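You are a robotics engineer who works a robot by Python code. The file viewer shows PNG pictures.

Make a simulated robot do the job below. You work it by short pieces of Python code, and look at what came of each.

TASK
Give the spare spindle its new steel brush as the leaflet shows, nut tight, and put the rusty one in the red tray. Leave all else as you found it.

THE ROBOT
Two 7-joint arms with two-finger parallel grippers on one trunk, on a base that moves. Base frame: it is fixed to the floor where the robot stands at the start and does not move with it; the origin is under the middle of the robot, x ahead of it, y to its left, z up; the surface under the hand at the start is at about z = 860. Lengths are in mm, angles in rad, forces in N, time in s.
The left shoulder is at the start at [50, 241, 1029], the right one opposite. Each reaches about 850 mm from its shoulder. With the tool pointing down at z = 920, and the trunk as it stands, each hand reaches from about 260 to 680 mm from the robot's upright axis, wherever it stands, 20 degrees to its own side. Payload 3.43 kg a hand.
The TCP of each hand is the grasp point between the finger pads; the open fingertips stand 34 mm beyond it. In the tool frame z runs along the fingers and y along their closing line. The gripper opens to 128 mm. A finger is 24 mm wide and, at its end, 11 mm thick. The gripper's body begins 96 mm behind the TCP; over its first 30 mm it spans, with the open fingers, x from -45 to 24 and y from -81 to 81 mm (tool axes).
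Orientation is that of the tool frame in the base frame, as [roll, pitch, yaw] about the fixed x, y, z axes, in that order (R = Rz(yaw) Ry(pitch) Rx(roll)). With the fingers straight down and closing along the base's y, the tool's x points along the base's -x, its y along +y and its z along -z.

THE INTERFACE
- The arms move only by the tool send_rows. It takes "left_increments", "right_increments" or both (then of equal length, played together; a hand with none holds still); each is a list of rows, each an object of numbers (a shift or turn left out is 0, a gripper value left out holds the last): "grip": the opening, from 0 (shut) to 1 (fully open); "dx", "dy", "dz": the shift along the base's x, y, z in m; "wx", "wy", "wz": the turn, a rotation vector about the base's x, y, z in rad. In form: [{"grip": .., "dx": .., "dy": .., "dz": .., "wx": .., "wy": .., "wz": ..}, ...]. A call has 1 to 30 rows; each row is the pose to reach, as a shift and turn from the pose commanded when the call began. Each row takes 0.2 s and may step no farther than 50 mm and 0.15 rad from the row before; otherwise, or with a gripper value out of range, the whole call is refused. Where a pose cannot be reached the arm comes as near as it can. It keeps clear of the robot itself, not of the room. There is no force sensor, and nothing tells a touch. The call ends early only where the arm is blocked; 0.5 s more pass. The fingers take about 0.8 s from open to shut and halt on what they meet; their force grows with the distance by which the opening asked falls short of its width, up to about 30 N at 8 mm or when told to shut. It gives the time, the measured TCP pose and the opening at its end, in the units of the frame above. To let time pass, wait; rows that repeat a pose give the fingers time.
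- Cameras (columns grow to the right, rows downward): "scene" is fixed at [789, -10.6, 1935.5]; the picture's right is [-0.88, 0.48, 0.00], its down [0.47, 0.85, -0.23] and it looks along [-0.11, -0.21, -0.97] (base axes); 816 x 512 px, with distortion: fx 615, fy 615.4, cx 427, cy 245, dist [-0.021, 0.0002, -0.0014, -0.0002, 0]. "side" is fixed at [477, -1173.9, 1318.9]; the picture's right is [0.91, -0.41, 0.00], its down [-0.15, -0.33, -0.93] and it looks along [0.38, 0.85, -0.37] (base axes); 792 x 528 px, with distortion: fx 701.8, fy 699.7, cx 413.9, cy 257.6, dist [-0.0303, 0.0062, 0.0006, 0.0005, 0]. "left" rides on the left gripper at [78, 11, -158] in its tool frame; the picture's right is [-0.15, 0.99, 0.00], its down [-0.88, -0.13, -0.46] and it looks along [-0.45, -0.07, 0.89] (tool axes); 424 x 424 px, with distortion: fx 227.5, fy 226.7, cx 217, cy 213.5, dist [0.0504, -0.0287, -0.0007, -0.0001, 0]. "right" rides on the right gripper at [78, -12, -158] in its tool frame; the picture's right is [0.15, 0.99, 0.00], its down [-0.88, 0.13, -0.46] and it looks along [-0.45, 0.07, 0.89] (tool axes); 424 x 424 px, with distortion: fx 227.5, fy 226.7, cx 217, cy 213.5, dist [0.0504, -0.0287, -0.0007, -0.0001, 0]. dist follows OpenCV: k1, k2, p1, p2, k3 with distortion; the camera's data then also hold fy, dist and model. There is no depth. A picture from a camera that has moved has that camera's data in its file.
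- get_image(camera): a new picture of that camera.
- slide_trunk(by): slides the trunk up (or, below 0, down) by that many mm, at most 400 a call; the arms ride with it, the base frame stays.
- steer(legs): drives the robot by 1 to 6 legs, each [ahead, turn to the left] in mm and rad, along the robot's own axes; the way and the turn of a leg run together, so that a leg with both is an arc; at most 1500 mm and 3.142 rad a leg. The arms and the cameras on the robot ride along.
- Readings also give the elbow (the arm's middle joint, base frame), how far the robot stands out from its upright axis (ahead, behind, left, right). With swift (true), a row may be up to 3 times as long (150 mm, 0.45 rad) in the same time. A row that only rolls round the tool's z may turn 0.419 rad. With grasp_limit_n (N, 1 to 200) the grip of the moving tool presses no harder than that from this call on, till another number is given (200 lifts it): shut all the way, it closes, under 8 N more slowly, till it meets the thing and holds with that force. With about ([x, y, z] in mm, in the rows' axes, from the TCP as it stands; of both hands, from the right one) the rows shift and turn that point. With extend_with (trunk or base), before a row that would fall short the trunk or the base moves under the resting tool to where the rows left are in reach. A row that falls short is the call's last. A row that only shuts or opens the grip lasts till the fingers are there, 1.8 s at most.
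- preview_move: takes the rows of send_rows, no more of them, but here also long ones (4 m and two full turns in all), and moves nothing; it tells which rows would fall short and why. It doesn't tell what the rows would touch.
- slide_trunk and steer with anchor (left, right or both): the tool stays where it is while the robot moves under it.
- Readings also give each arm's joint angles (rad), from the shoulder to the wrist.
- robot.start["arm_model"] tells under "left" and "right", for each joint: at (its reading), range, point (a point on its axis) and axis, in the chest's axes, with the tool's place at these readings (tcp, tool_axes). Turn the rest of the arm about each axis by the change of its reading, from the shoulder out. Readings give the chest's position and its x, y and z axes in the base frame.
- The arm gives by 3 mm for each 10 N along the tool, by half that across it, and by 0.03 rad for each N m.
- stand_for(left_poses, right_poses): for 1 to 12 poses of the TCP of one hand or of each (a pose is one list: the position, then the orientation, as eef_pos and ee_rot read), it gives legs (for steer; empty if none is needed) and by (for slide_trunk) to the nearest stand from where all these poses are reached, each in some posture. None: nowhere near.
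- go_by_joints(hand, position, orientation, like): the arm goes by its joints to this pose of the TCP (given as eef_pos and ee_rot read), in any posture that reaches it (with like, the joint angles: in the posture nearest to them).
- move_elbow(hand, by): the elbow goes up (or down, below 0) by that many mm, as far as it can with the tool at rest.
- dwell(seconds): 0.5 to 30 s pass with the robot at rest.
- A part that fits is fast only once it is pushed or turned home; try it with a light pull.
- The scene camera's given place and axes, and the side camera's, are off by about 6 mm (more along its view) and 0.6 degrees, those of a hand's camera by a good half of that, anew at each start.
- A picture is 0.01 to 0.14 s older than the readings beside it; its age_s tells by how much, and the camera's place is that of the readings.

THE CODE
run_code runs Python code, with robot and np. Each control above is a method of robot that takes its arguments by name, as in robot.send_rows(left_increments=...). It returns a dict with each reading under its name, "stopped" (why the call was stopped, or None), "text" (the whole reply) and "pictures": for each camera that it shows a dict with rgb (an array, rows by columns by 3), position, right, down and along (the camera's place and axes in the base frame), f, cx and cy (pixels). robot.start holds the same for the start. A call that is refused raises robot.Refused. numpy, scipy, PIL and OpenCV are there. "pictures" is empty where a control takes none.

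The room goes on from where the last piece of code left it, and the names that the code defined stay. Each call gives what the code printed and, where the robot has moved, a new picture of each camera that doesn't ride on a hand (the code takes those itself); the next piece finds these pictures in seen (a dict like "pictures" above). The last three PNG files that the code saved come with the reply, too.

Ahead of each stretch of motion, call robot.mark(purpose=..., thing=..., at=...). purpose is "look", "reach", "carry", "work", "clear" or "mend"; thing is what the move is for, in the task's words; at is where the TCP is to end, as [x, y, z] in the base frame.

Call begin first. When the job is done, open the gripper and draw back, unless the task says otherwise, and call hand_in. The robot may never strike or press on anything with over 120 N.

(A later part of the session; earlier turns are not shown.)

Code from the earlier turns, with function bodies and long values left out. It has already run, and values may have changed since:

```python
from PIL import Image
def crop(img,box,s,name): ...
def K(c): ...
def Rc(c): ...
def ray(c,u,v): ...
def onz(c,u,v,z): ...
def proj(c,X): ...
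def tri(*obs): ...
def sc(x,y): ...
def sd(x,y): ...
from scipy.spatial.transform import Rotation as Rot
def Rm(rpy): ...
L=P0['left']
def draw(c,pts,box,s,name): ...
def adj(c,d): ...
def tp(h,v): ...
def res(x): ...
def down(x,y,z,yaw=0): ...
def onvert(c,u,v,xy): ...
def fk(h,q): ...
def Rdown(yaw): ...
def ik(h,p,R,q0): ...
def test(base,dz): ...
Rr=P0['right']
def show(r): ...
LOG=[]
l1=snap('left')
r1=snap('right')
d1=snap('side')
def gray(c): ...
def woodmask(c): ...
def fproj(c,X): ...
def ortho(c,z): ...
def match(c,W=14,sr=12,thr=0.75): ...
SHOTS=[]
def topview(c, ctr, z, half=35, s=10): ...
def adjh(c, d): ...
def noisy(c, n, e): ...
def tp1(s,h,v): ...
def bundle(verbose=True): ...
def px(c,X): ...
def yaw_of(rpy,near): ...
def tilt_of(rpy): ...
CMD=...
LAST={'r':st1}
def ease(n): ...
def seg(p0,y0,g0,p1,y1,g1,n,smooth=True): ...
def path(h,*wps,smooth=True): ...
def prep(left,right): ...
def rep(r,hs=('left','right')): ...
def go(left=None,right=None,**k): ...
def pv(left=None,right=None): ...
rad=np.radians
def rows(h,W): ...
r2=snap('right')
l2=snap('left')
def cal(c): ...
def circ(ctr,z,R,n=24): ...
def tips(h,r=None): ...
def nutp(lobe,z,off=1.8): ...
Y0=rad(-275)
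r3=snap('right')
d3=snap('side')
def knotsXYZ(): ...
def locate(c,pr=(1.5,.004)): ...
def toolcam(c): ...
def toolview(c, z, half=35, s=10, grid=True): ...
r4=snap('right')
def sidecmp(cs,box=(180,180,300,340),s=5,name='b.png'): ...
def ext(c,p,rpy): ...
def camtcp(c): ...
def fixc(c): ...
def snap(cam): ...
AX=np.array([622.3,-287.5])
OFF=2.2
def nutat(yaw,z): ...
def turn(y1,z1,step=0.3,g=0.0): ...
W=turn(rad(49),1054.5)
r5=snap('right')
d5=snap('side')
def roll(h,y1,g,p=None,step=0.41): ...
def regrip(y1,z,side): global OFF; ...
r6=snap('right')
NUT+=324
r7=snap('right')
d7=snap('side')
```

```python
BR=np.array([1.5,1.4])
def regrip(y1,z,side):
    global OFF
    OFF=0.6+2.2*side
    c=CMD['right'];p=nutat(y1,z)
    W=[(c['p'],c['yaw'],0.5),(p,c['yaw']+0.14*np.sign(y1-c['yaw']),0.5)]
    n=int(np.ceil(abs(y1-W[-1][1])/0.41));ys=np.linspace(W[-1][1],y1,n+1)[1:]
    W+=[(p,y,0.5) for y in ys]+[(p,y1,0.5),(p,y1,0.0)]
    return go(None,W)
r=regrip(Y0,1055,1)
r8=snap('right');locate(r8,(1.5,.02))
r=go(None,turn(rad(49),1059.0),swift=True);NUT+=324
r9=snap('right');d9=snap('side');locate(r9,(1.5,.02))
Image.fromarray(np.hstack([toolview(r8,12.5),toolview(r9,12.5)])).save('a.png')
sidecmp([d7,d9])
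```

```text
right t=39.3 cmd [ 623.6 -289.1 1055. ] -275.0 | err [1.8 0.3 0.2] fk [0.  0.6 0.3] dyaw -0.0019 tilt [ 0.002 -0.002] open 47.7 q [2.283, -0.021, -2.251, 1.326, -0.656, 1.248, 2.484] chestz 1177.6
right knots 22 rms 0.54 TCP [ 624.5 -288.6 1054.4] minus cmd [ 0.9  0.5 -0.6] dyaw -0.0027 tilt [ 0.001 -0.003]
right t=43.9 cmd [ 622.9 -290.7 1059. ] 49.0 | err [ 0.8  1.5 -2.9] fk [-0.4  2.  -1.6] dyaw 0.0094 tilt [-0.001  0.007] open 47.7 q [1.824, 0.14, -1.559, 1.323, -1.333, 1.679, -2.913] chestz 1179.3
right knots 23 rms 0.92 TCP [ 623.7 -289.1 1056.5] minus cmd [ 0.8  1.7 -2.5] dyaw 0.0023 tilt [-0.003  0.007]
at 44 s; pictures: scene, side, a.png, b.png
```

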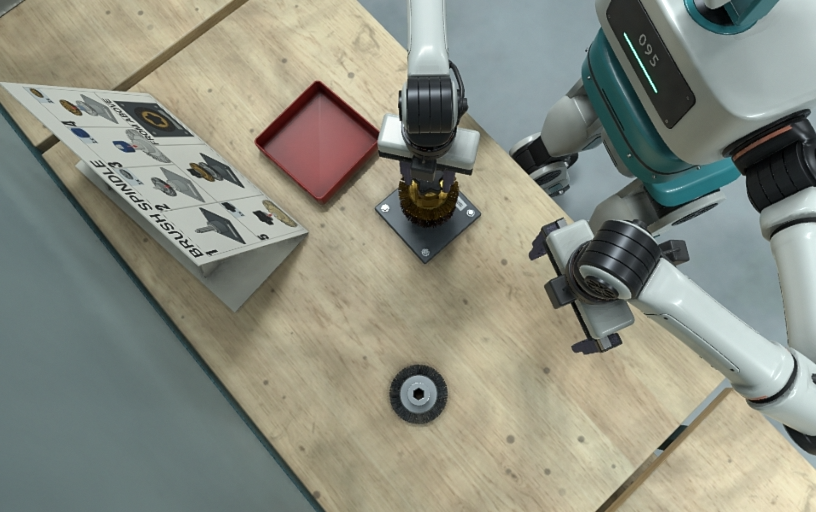

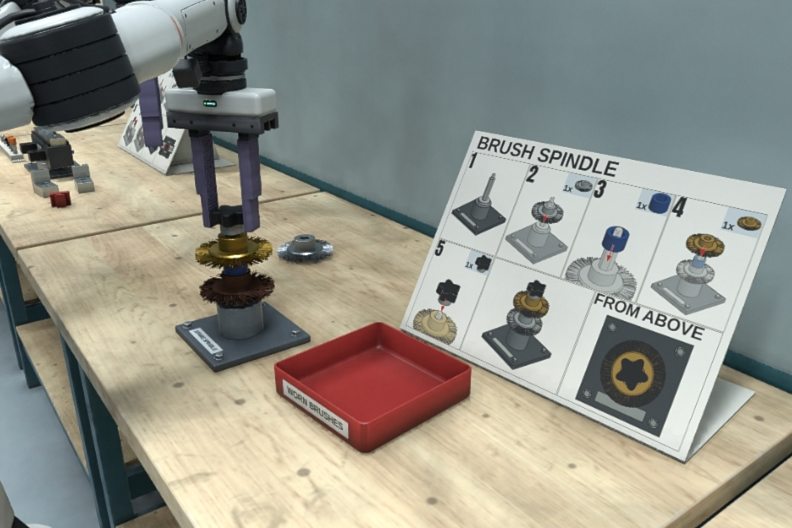

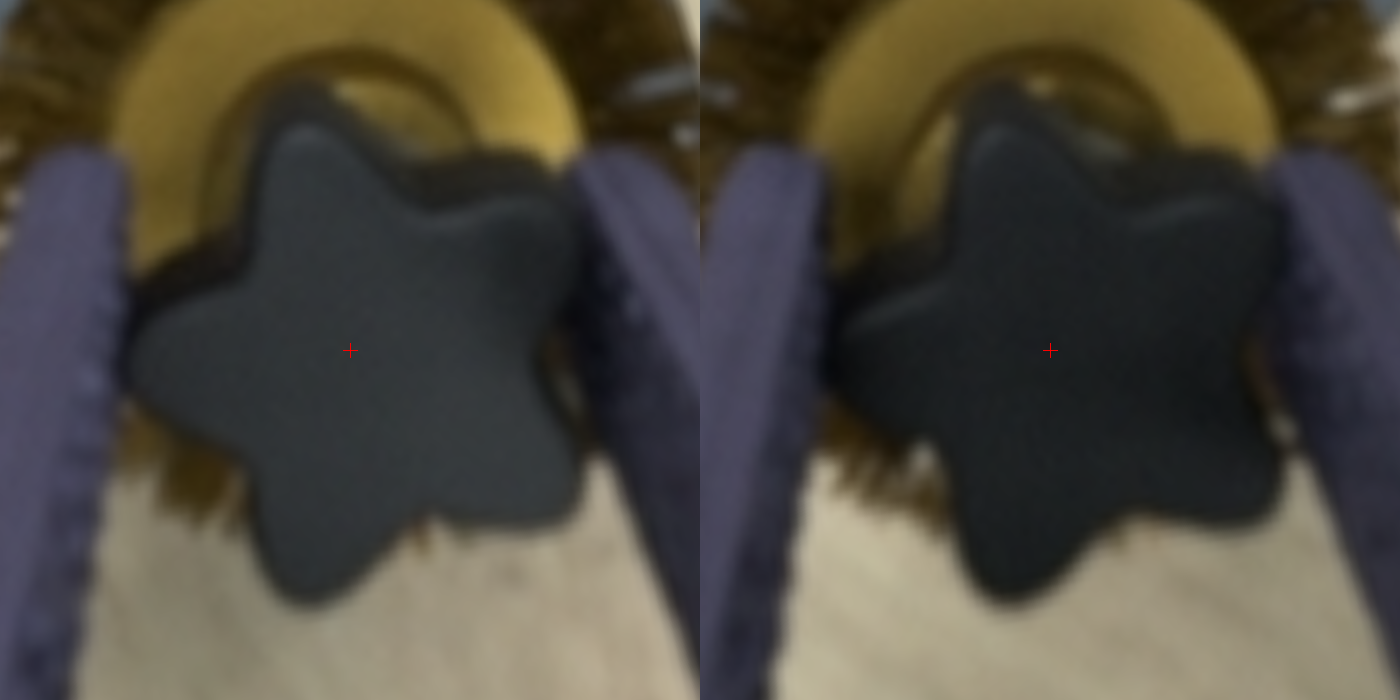

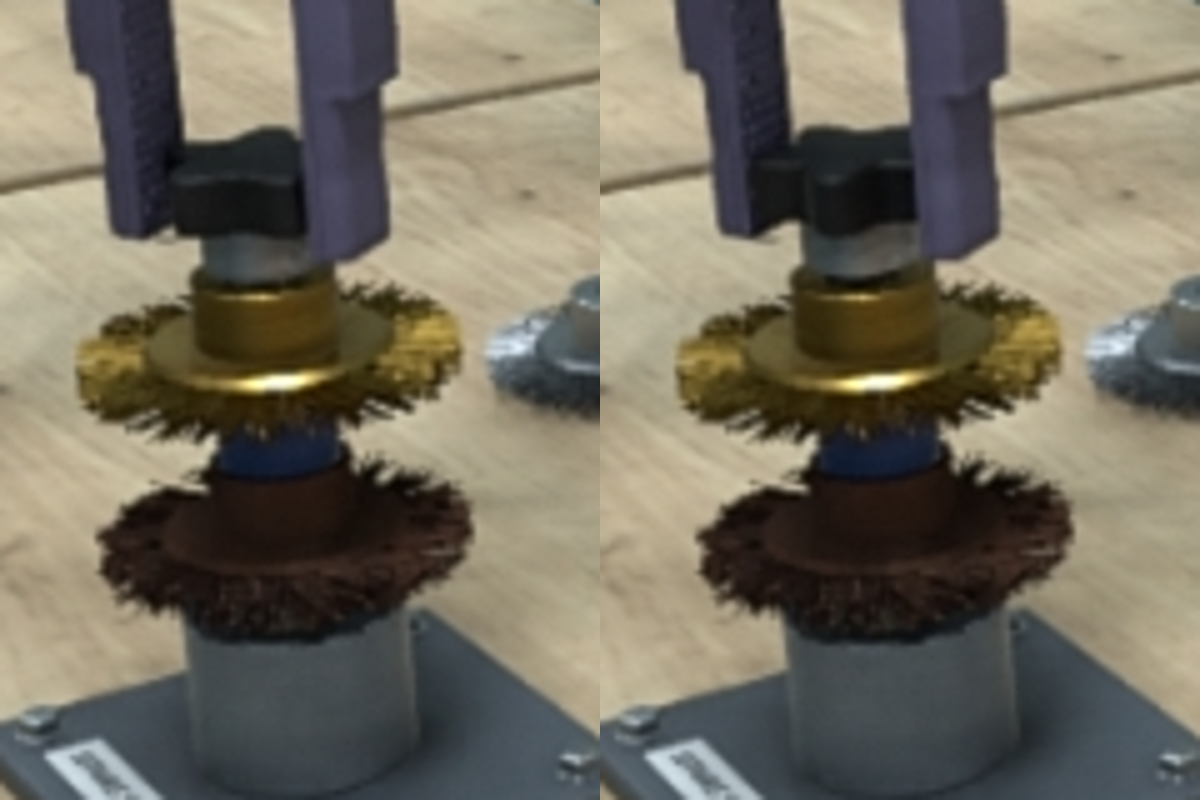

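```python
BR=np.array([1.2,1.2])
r=regrip(Y0,1056.5,-1)
r10=snap('right');locate(r10,(1.5,.02))
r=go(None,turn(rad(49),1060.5),swift=True);NUT+=324
r11=snap('right');d11=snap('side');locate(r11,(1.5,.02))
Image.fromarray(np.hstack([toolview(r10,12.5),toolview(r11,12.5)])).save('a.png')
sidecmp([d9,d11])
```

```text
right t=49.3 cmd [ 619.5 -288.6 1056.5] -275.0 | err [ 1.9  1.1 -0.4] fk [ 1.7 -0.2  0.7] dyaw 0.0001 tilt [ 0.003 -0.002] open 47.7 q [2.283, -0.012, -2.238, 1.34, -0.67, 1.25, 2.496] chestz 1179.1
right knots 22 rms 0.73 TCP [ 621.5 -287.9 1056. ] minus cmd [ 2.   0.7 -0.5] dyaw -0.0001 tilt [ 0.002 -0.002]
right t=53.8 cmd [ 619.9 -287.7 1060.5] 49.0 | err [ 1.2  1.3 -3.2] fk [-0.3  0.5 -2.5] dyaw -0.0006 tilt [-0. -0.] open 47.7 q [1.841, 0.138, -1.571, 1.332, -1.318, 1.669, -2.894] chestz 1177.1
right knots 23 rms 0.78 TCP [ 621.3 -287.  1057.7] minus cmd [ 1.5  0.7 -2.8] dyaw -0.021 tilt [-0.002  0.001]
at 54 s; pictures: scene, side, a.png, b.png
```

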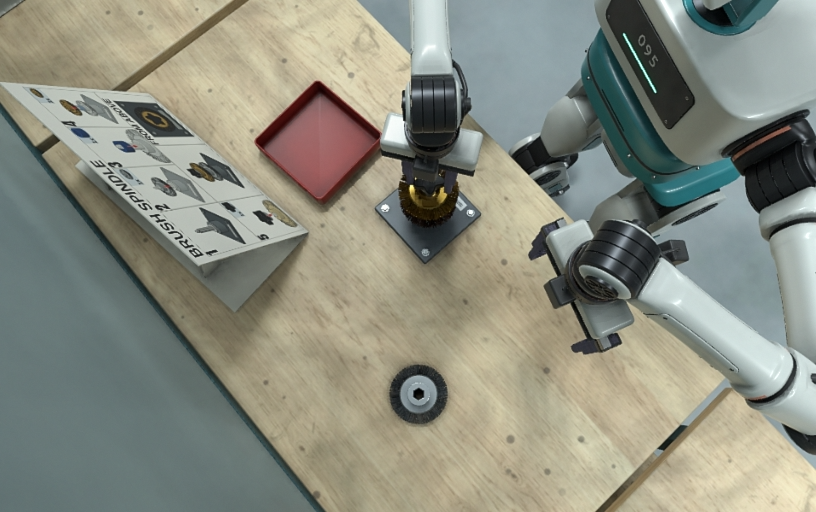

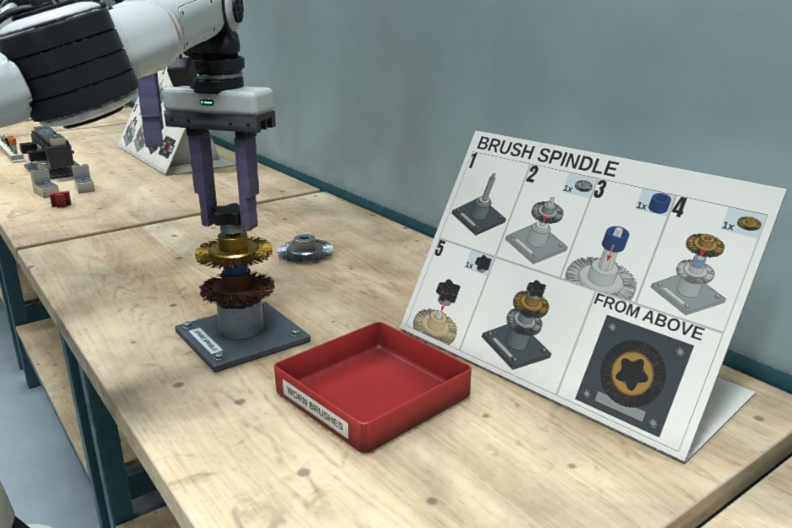

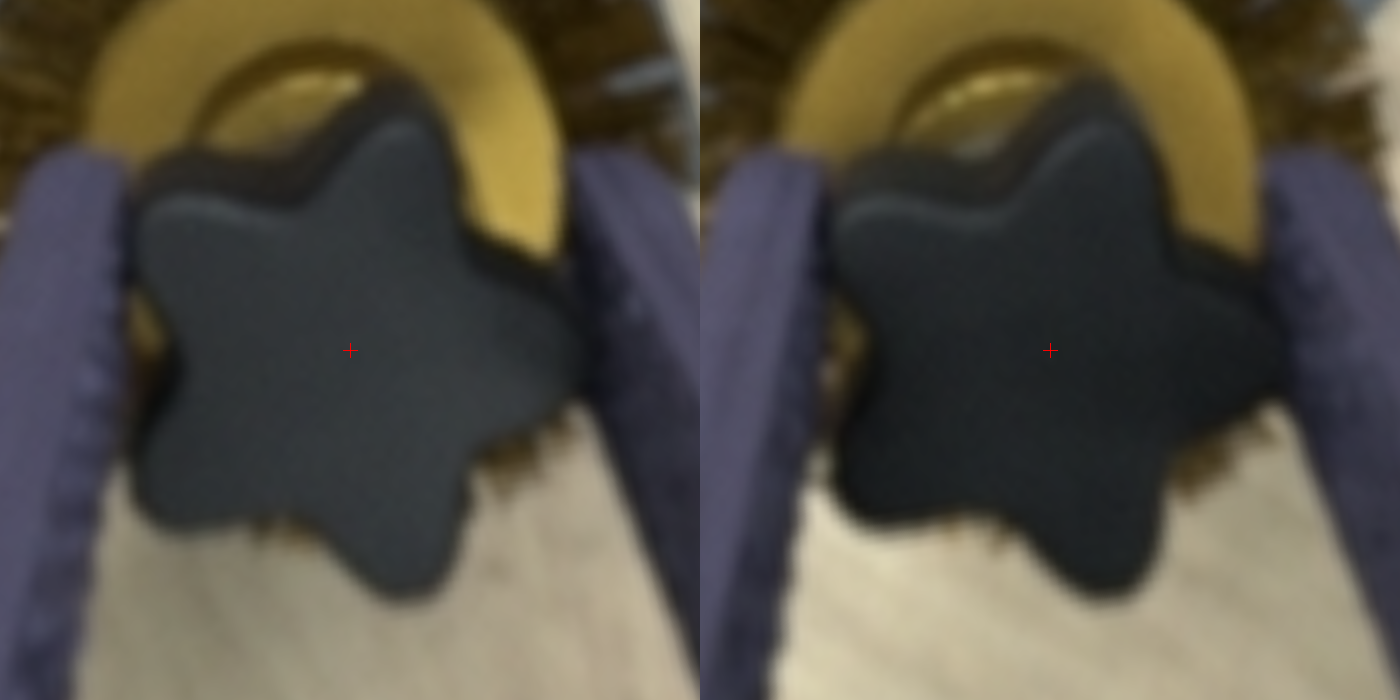

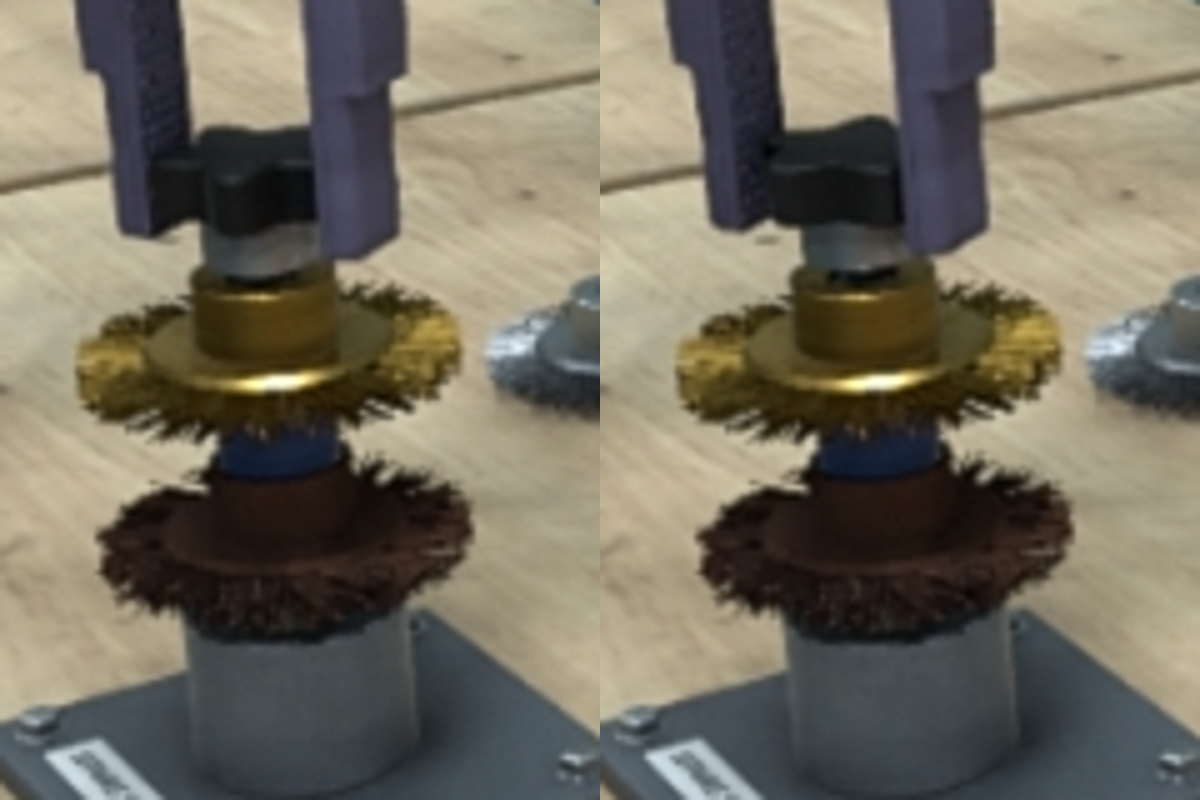

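```python
side=1;z=1058.2;ds=[d11]
for k in range(3):
    r=regrip(Y0,z,side)
    ra=snap('right');locate(ra,(1.5,.02))
    r=go(None,turn(rad(49),z+4.3),swift=True);NUT+=324
    rb=snap('right');ds.append(snap('side'));locate(rb,(1.5,.02))
    rise=rb['P'][2]-ra['P'][2];print('NUT',NUT,'rise',rise.round(1))
    if rise>2.9 or r['stopped']: break
    side=-side;z+=1.7
Image.fromarray(np.hstack([toolview(ra,12.5),toolview(rb,12.5)])).save('a.png')
sidecmp(ds,(195,185,275,275),5)
```

```text
right t=59.1 cmd [ 623.9 -288.9 1058.2] -275.0 | err [0.9 1.4 0.2] fk [1.5 1.6 0.5] dyaw -0.0029 tilt [0.002 0.001] open 47.7 q [2.258, -0.007, -2.21, 1.314, -0.698, 1.278, 2.505] chestz 1179.2
right knots 22 rms 0.77 TCP [ 624.4 -287.4 1057.8] minus cmd [ 0.5  1.6 -0.4] dyaw -0.0018 tilt [-0. -0.]
right t=63.7 cmd [ 623.2 -290.5 1062.5] 49.0 | err [ 1.1  1.8 -1.8] fk [ 0.7  2.3 -2.7] dyaw 0.0104 tilt [0.001 0.005] open 47.7 q [1.829, 0.138, -1.553, 1.316, -1.33, 1.686, -2.915] chestz 1177.6
right knots 23 rms 0.52 TCP [ 624.6 -288.2 1059.8] minus cmd [ 1.4  2.3 -2.7] dyaw 0.0006 tilt [-0.002  0.007]
NUT 1620 rise 2.0
right t=69.1 cmd [ 619.5 -288.6 1059.9] -275.0 | err [1.1 0.9 0.5] fk [2.3 1.6 0.4] dyaw -0.0029 tilt [ 0.001 -0.005] open 47.7 q [2.272, 0.0, -2.204, 1.337, -0.703, 1.272, 2.517] chestz 1178.0
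right knots 22 rms 0.62 TCP [ 621.4 -287.4 1060.1] minus cmd [1.9 1.1 0.2] dyaw -0.0015 tilt [-0.001 -0.005]
right t=73.8 cmd [ 619.9 -287.7 1064.2] 49.0 | err [ 1.1 -0.2  0. ] fk [ 1.1  2.  -1.2] dyaw 0.0084 tilt [-0.    -0.003] open 47.7 q [1.824, 0.136, -1.536, 1.328, -1.346, 1.696, -2.897] chestz 1178.5
right knots 23 rms 0.61 TCP [ 622.  -287.  1063.5] minus cmd [ 2.1  0.7 -0.7] dyaw 0.0071 tilt [-0.003  0.   ]
NUT 1944 rise 3.4
at 74 s; pictures: scene, side, a.png, b.png
```

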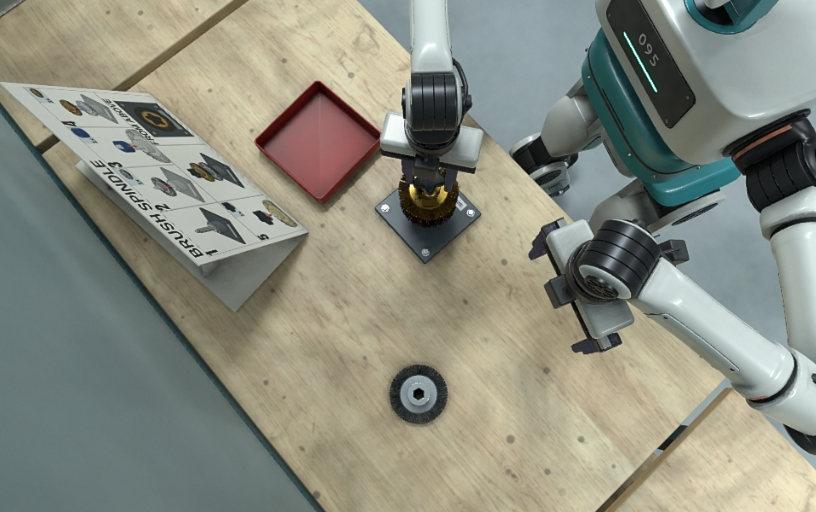

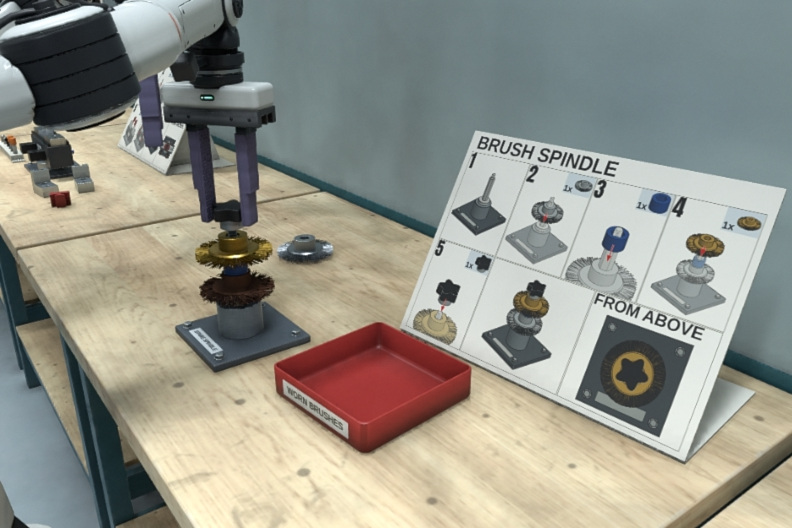

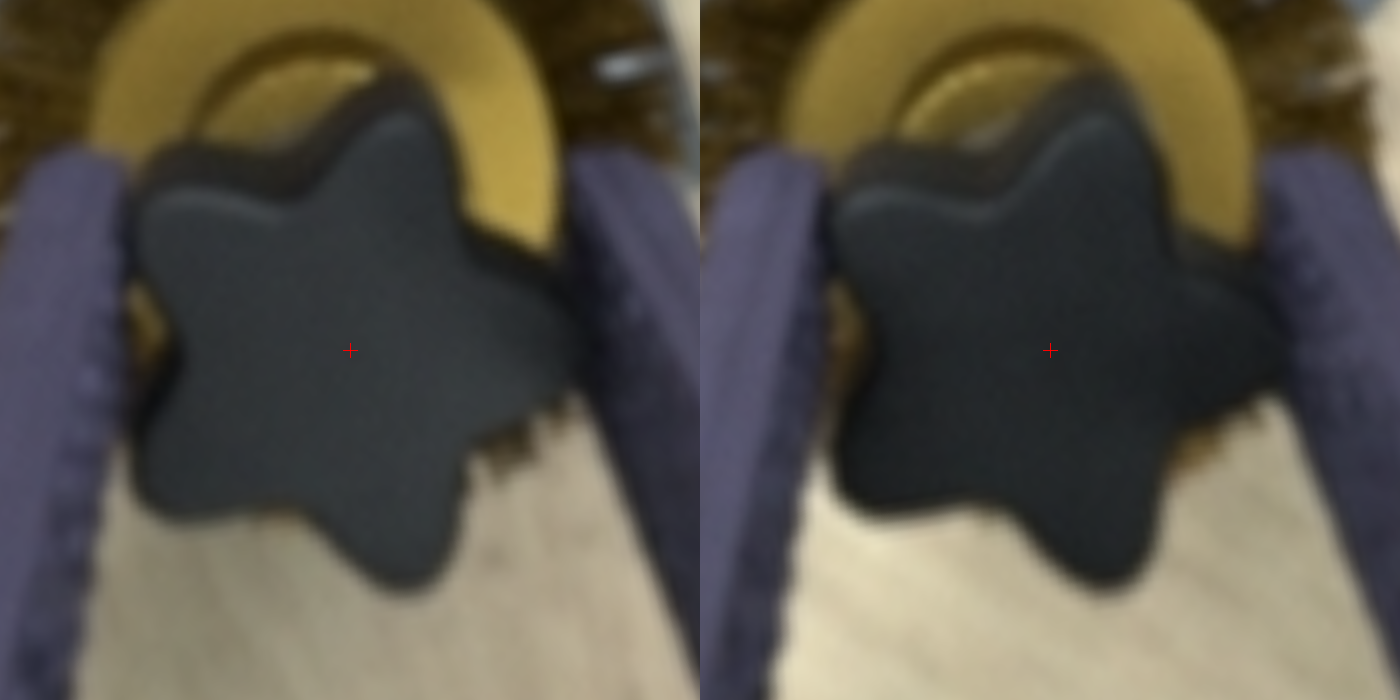

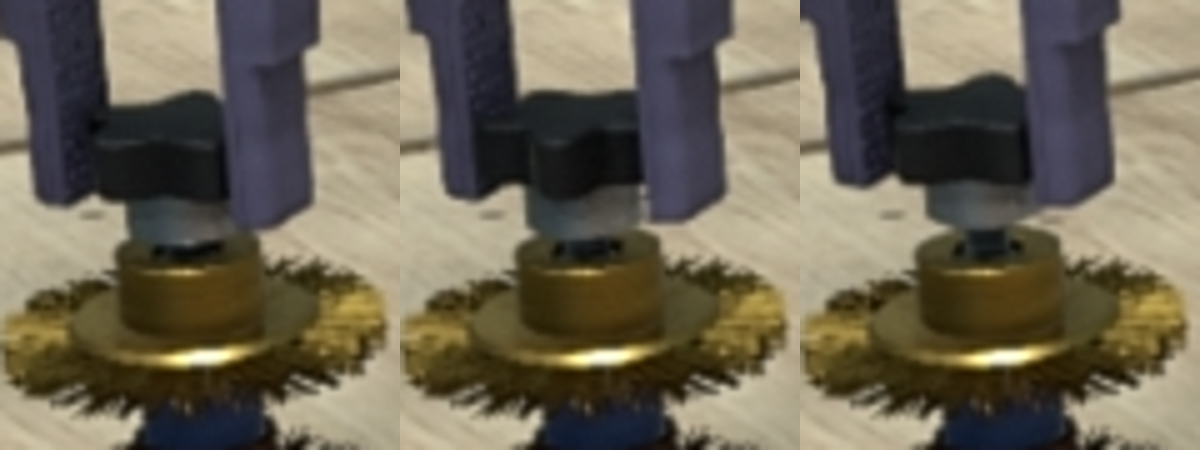

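```python
NUTREF=dict(cmd=CMD['right']['p'].copy(),yaw=CMD['right']['yaw'],pic=rb)
NS=np.array([560.,-500.])
robot.mark(purpose='carry',thing='nut (set aside on the bench)',at=[561,-499,900])
p=CMD['right']['p']
r=go(None,[(p+[0,0,3],rad(49),0),(p+[0,0,7],rad(49),0)])
if r['right_eef_pos'][2]-CMD['right']['p'][2]>-2.5:
    WR=path('right',(p+[0,0,22],None,None,2),([590,-400,1070],None,None,4),([*NS,960],None,None,4),([*NS,915],None,None,2),([*NS,903],None,None,2),([*NS,900],None,None,2),smooth=False)
    c=CMD['left'];WL=[(c['p'],c['yaw'],c['g'])]*6+path('left',([622.8,-287.5,1075],rad(-30),0.47,9))
    WL+=[WL[-1]]*2
    r=go(WL,WR)
    rn=snap('right');ln=snap('left');dn=snap('side');locate(rn);locate(ln)
    crop(ln['rgb'],(110,90,330,310),4.5,'a.png');crop(rn['rgb'],(110,90,330,310),3,'b.png')
```

```text
right t=74.5 cmd [ 619.9 -287.7 1071.2] 49.0 | err [1.1 0.2 0.8] fk [ 1.2  1.4 -0.6] dyaw 0.0034 tilt [-0.     0.001] open 47.7 q [1.834, 0.134, -1.527, 1.314, -1.335, 1.71, -2.902] chestz 1178.5
left t=77.1 cmd [ 622.8 -287.5 1075. ] -30.0 | err [-35.6 145.2  32.4] fk [-36.3 144.6  32.5] dyaw 0.2410 tilt [0.001 0.002] open 97.7 q [2.03, 0.632, -1.623, 1.752, -1.164, 1.721, -2.18] chestz 1176.5
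right t=77.1 cmd [ 560. -500.  900.] 49.0 | err [ 3.3 16.5 77.6] fk [ 4.4 16.4 77.7] dyaw -0.0046 tilt [ 0.002 -0.001] open 47.7 q [1.56, 0.794, -1.438, 1.878, -1.538, 1.689, -3.011] chestz 1176.5
right knots 12 rms 0.81 TCP [ 565.1 -483.4  977.2] minus cmd [ 5.1 16.6 77.2] dyaw -0.0054 tilt [ 0.003 -0.001]
left knots 29 rms 0.45 TCP [ 587.1 -142.7 1107. ] minus cmd [-35.7 144.8  32. ] dyaw 0.2386 tilt [0.003 0.002]
at 77 s; pictures: scene, side, a.png, b.png
```

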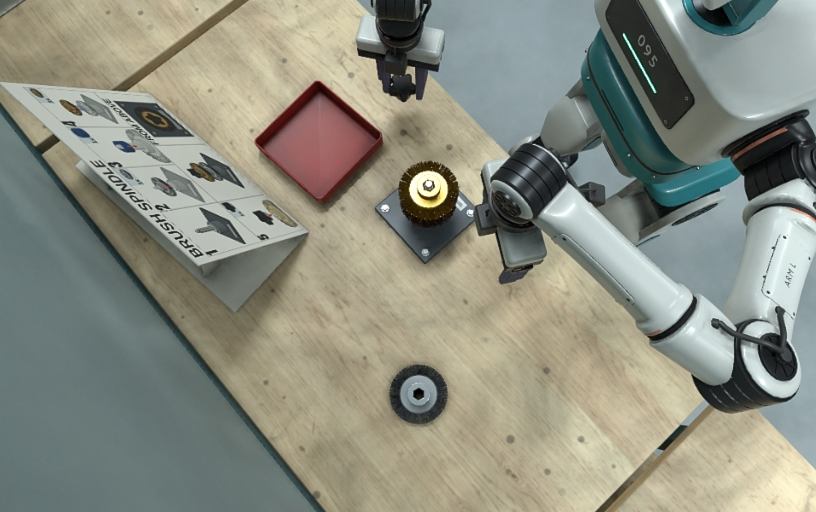

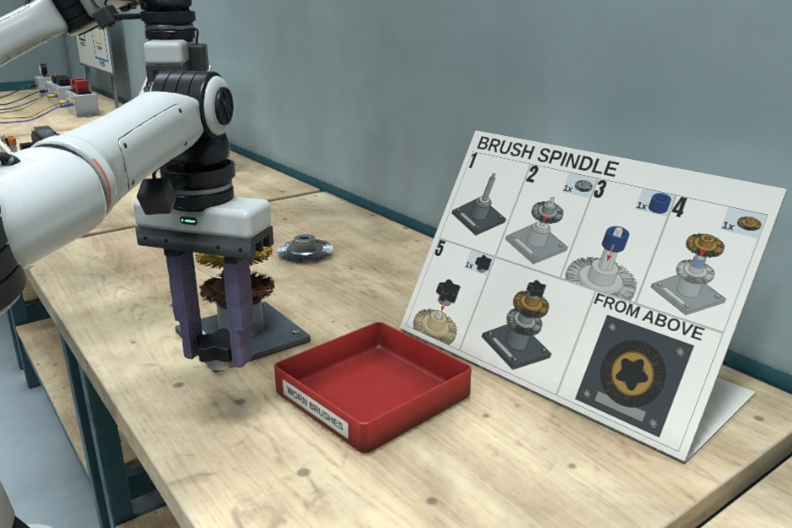

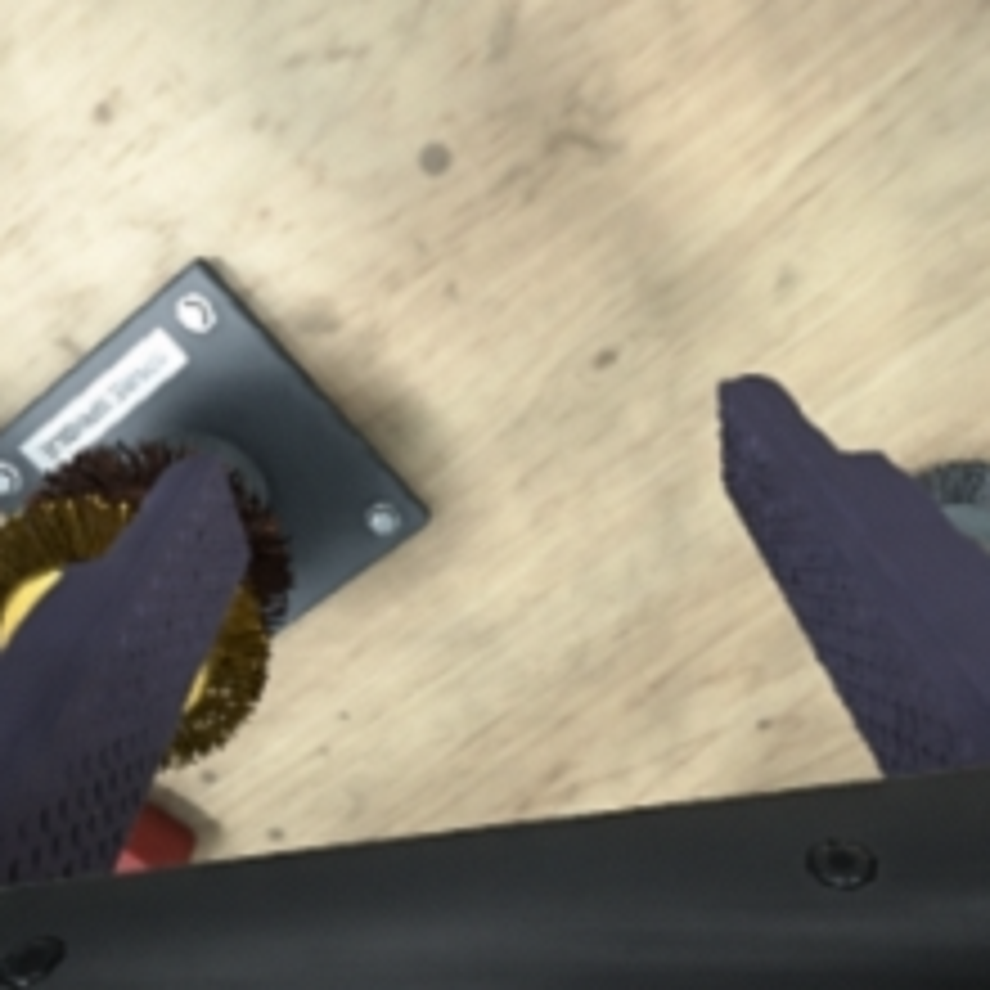

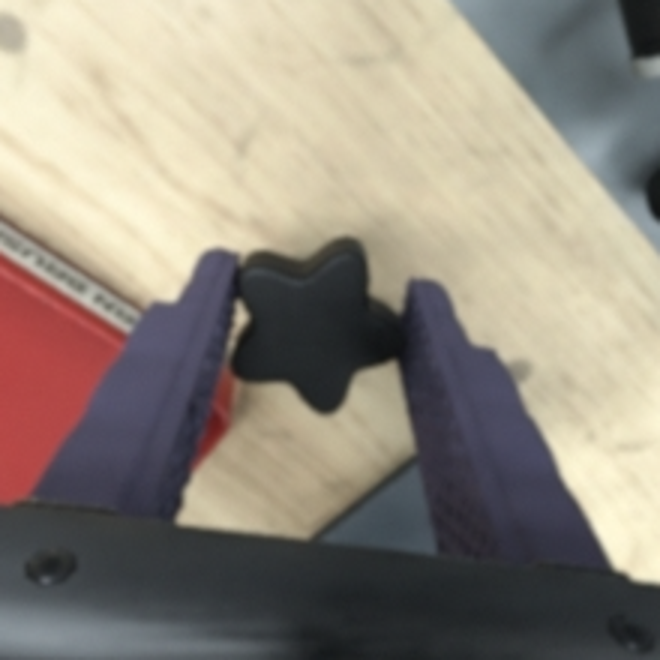

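```python
print(LAST['r']['text'])
sn=snap('scene')
Image.fromarray(np.hstack([topview(cal(sn),AX,1009.5),topview(cal(sn),(792.4,-13),891)])).save('a.png')
print(WR[9],WL[9])
```

```text
time_s: 77.1
left_eef_pos: [587.2, -142.3, 1107.4]
left_ee_rot: [3.141, -0.002, 2.859]
left_opening: 97.7
left_joint angles: [2.03, 0.632, -1.623, 1.752, -1.164, 1.721, -2.18]
left_elbow: [477.4, 131.8, 1288.6]
right_eef_pos: [563.3, -483.5, 977.6]
right_ee_rot: [3.141, 0.002, -2.291]
right_opening: 47.7
right_joint angles: [1.56, 0.794, -1.438, 1.878, -1.538, 1.689, -3.011]
right_elbow: [383.8, -718.8, 1176.9]
right hand out of reach, approached as far as the arm can: row 10 (row 10: joint 7 at its end (1 is at the shoulder); short by 24.0 mm and 0.0 rad)
left joints allow a turn about the tool's z of: [0.873, -5.585]
right joints allow a turn about the tool's z of: [5.934, 0.0]
trunk travel left (down, up): [-350.0, 51.0]
robot x, y, heading: [150.3, -248.1, -0.102]
stands out: [505.0, 280.0, 469.0, 512.0]
chest position: [148.8, -245.9, 1176.5]
chest axes: [[0.9946, -0.1036, 0.0], [0.1036, 0.9946, 0.0], [0.0, 0.0, 1.0]]
(array([ 560., -500.,  960.]), np.float64(0.8552113334772214), np.float64(0.0)) (array([ 587.91111111, -144.44444444, 1105.55555556]), np.float64(-0.29021056693257724), np.float64(0.7644444444444445))
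at 77 s; pictures: a.png
```

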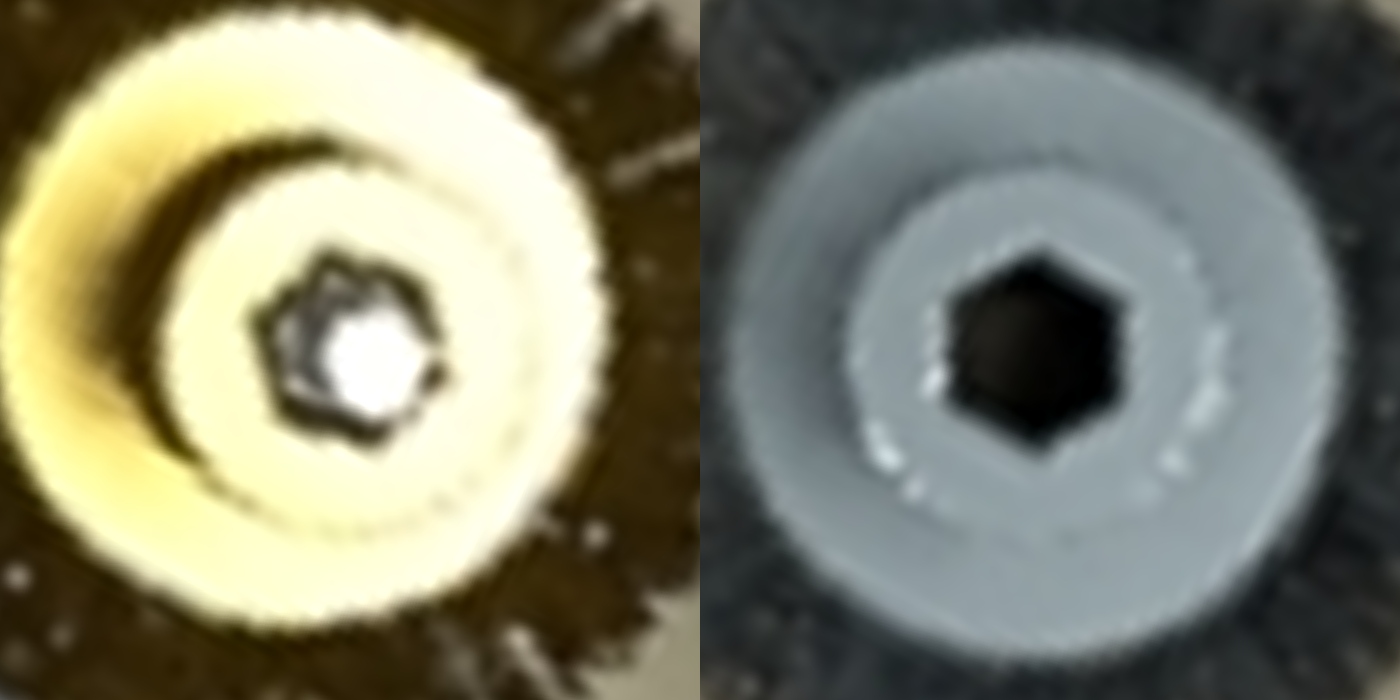

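```python
CMD['right'].update(p=np.array([564.2,-483.5,977.4]),yaw=rad(48.75),g=0.0)
CMD['left'].update(p=np.array([587.2,-142.5,1107.2]),yaw=-0.283,g=0.7644)
NS=np.array([562.,-492.]);YN=rad(30)
WR=path('right',([*NS,915],YN,None,4),([*NS,903],None,None,2),([*NS,900],None,None,2),smooth=False)
WL=path('left',([622.3,-287.5,1075],rad(-30),0.47,7));WL+=[WL[-1]]*2
robot.mark(purpose='carry',thing='nut (set aside on the bench)',at=[562,-492,900])
r=go(WL,WR)
rn=snap('right');ln=snap('left');dn=snap('side');locate(rn);locate(ln)
crop(ln['rgb'],(110,90,330,310),4.5,'a.png');crop(dn['rgb'],(160,330,290,450),6,'b.png')
Image.fromarray(np.hstack([topview(ln['cal'],AX,1009.5),toolview(rn,12.5)])).save('c.png')
```

```text
left t=79.7 cmd [ 622.3 -287.5 1075. ] -30.0 | err [ 0.3  0.1 -0.1] fk [ 0.6 -0.3  0.7] dyaw -0.0100 tilt [0.001 0.003] open 60.0 q [1.906, 0.166, -1.623, 1.33, -1.25, 1.658, -2.403] chestz 1180.1
right t=79.7 cmd [ 562. -492.  900.] 30.0 | err [ 0.8 -0.9  1. ] fk [-1.1 -0.9  2.3] dyaw 0.0020 tilt [0.    0.001] open 47.7 q [1.415, 0.827, -1.511, 1.887, -1.684, 1.552, -2.714] chestz 1180.1
right knots 11 rms 0.62 TCP [ 562.3 -494.   901. ] minus cmd [ 0.3 -2.   1. ] dyaw 0.0016 tilt [0.    0.002]
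left knots 23 rms 0.56 TCP [ 623.1 -287.3 1074.8] minus cmd [ 0.8  0.2 -0.2] dyaw -0.0104 tilt [0.    0.003]
at 80 s; pictures: scene, side, a.png, b.png, c.png
```

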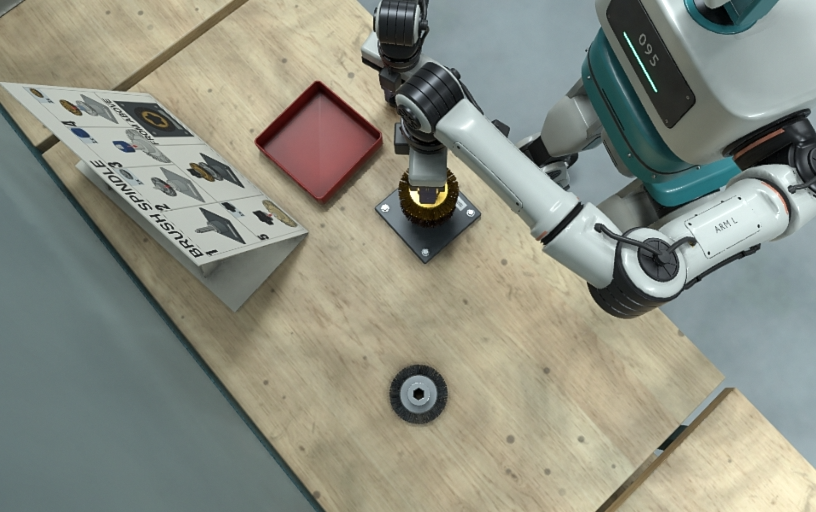

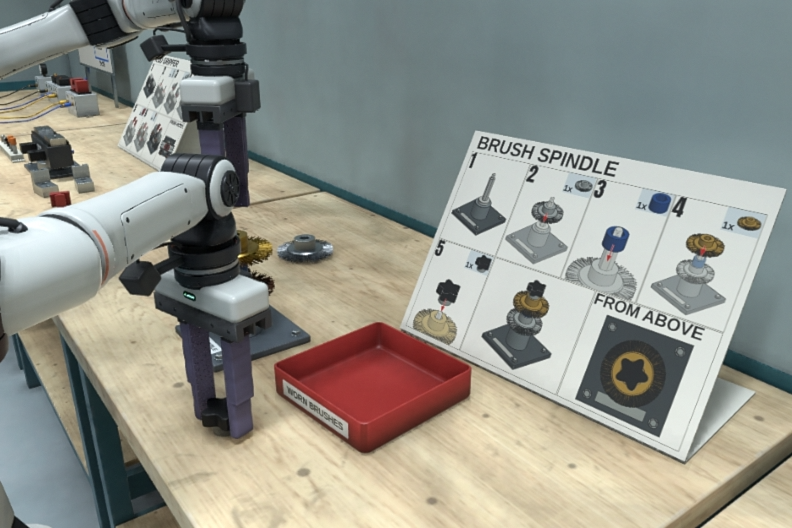

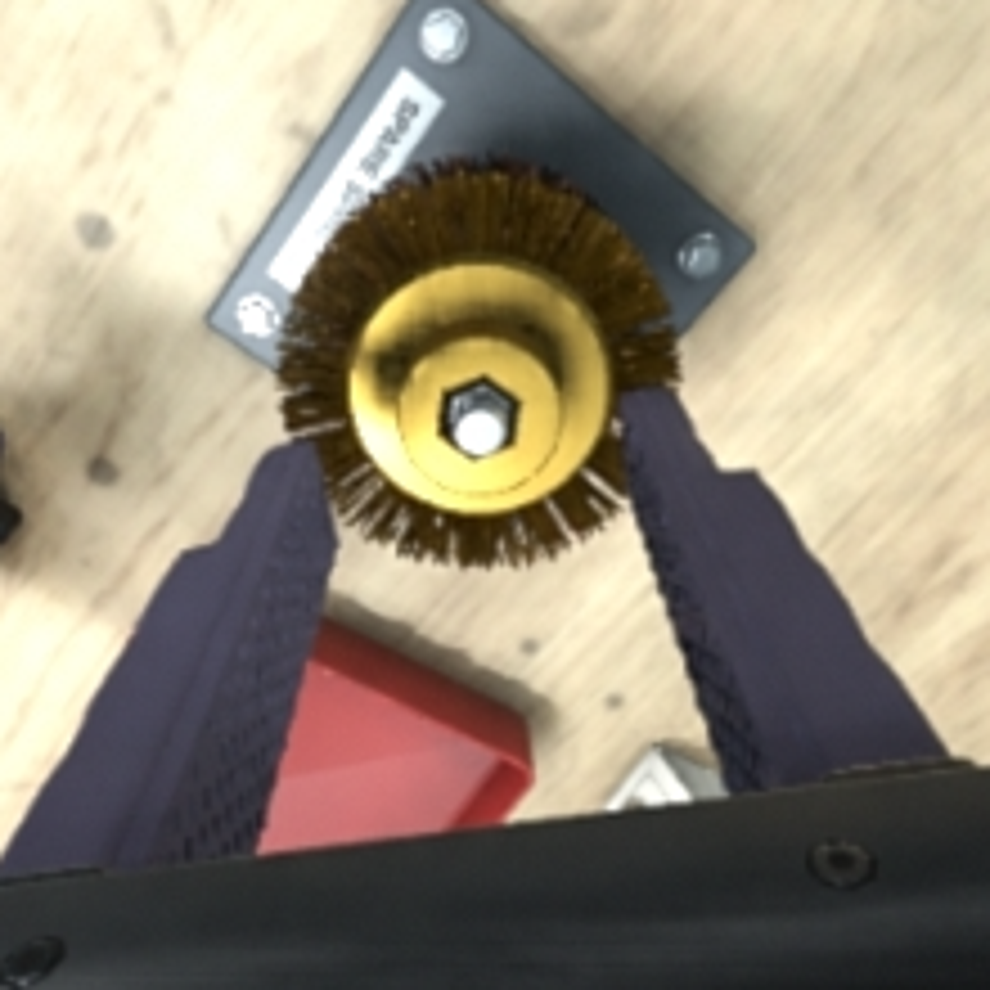

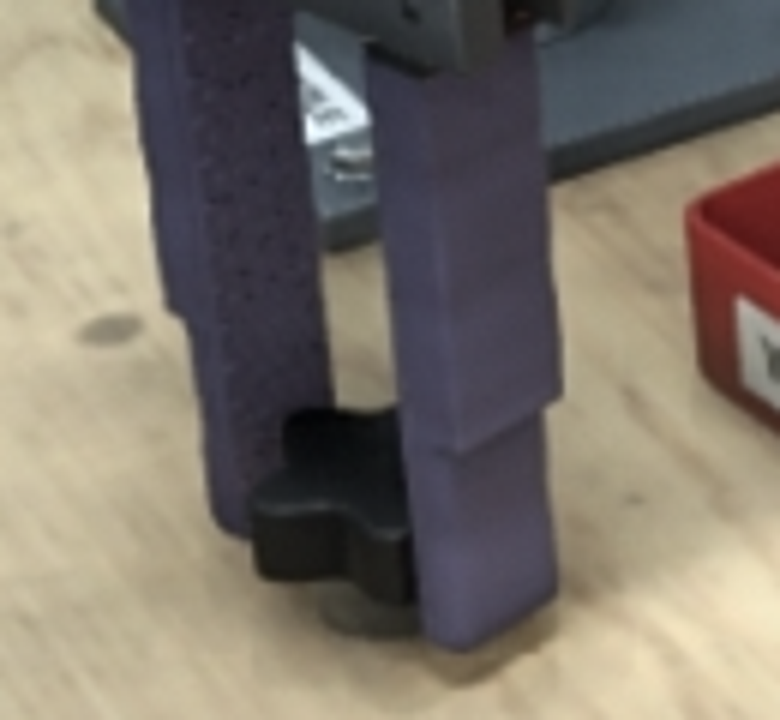

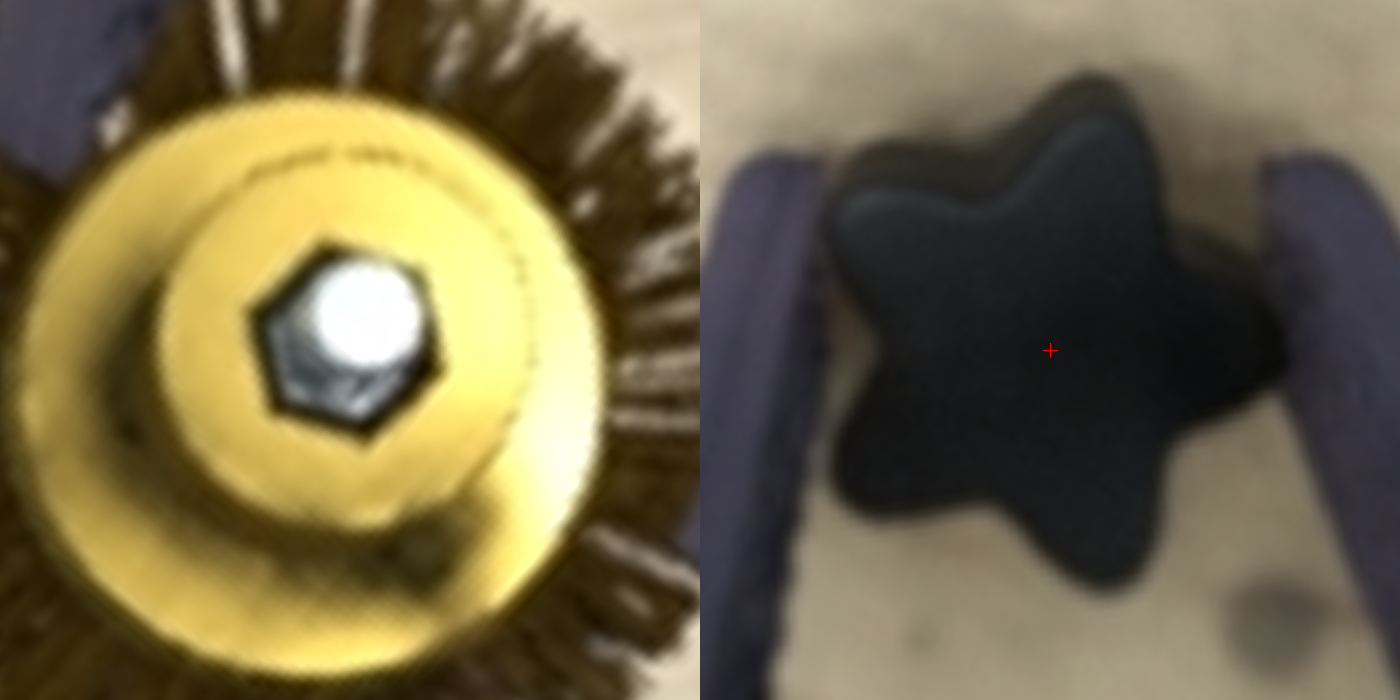

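```python
NUTSET=dict(cmd=CMD['right']['p'].copy(),yaw=YN,pic=rn)
SHOTS.append(('left',ln,ln['m']));SHOTS.append(('right',rn,rn['m']));SHOTS.append(('right',r6,r6['m']));bundle(False)
robot.mark(purpose='reach',thing='brass brush (right hand lets go of the nut)',at=[623,-287,1029])
p=CMD['right']['p']
WR=[(p,YN,0.44),(p,YN,0.5),(p,YN,0.5)]+seg(p,YN,.5,p+[0,0,50],YN,.5,2,False)+seg(p+[0,0,50],YN,.5,[545,-505,1130],0,.42,6)
PL=np.array([622.1,-287.4]);YL=rad(-30)
WL=path('left',([*PL,1029.5],YL,0.40,5));WL+=[(WL[-1][0],YL,g) for g in(0.36,0.3,0.2,0,0,0)]
r=go(WL,WR)
lb=snap('left');db=snap('side');locate(lb)
Image.fromarray(np.hstack([toolview(lb,20),topview(lb['cal'],AX,1009.5)])).save('a.png');sidecmp([d1,db])
```

```text
left t=82.4 cmd [ 622.1 -287.4 1029.5] -30.0 | err [ 2.5  0.4 -0.8] fk [ 1.7  0.2 -0.5] dyaw -0.0050 tilt [ 0.004 -0.002] open 36.9 q [1.845, 0.182, -1.672, 1.389, -1.3, 1.574, -2.372] chestz 1177.9
right t=82.4 cmd [ 545. -505. 1130.] 0.0 | err [0.8 0.1 1.2] fk [ 0.5 -0.   1.7] dyaw -0.0036 tilt [ 0.002 -0.004] open 58.8 q [2.007, 0.812, -1.522, 1.773, -1.194, 1.857, -2.217] chestz 1177.9
left knots 31 rms 0.52 TCP [ 624.1 -287.4 1028.9] minus cmd [ 2.   0.  -0.6] dyaw -0.0047 tilt [ 0.004 -0.004]
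at 82 s; pictures: scene, side, a.png, b.png
```

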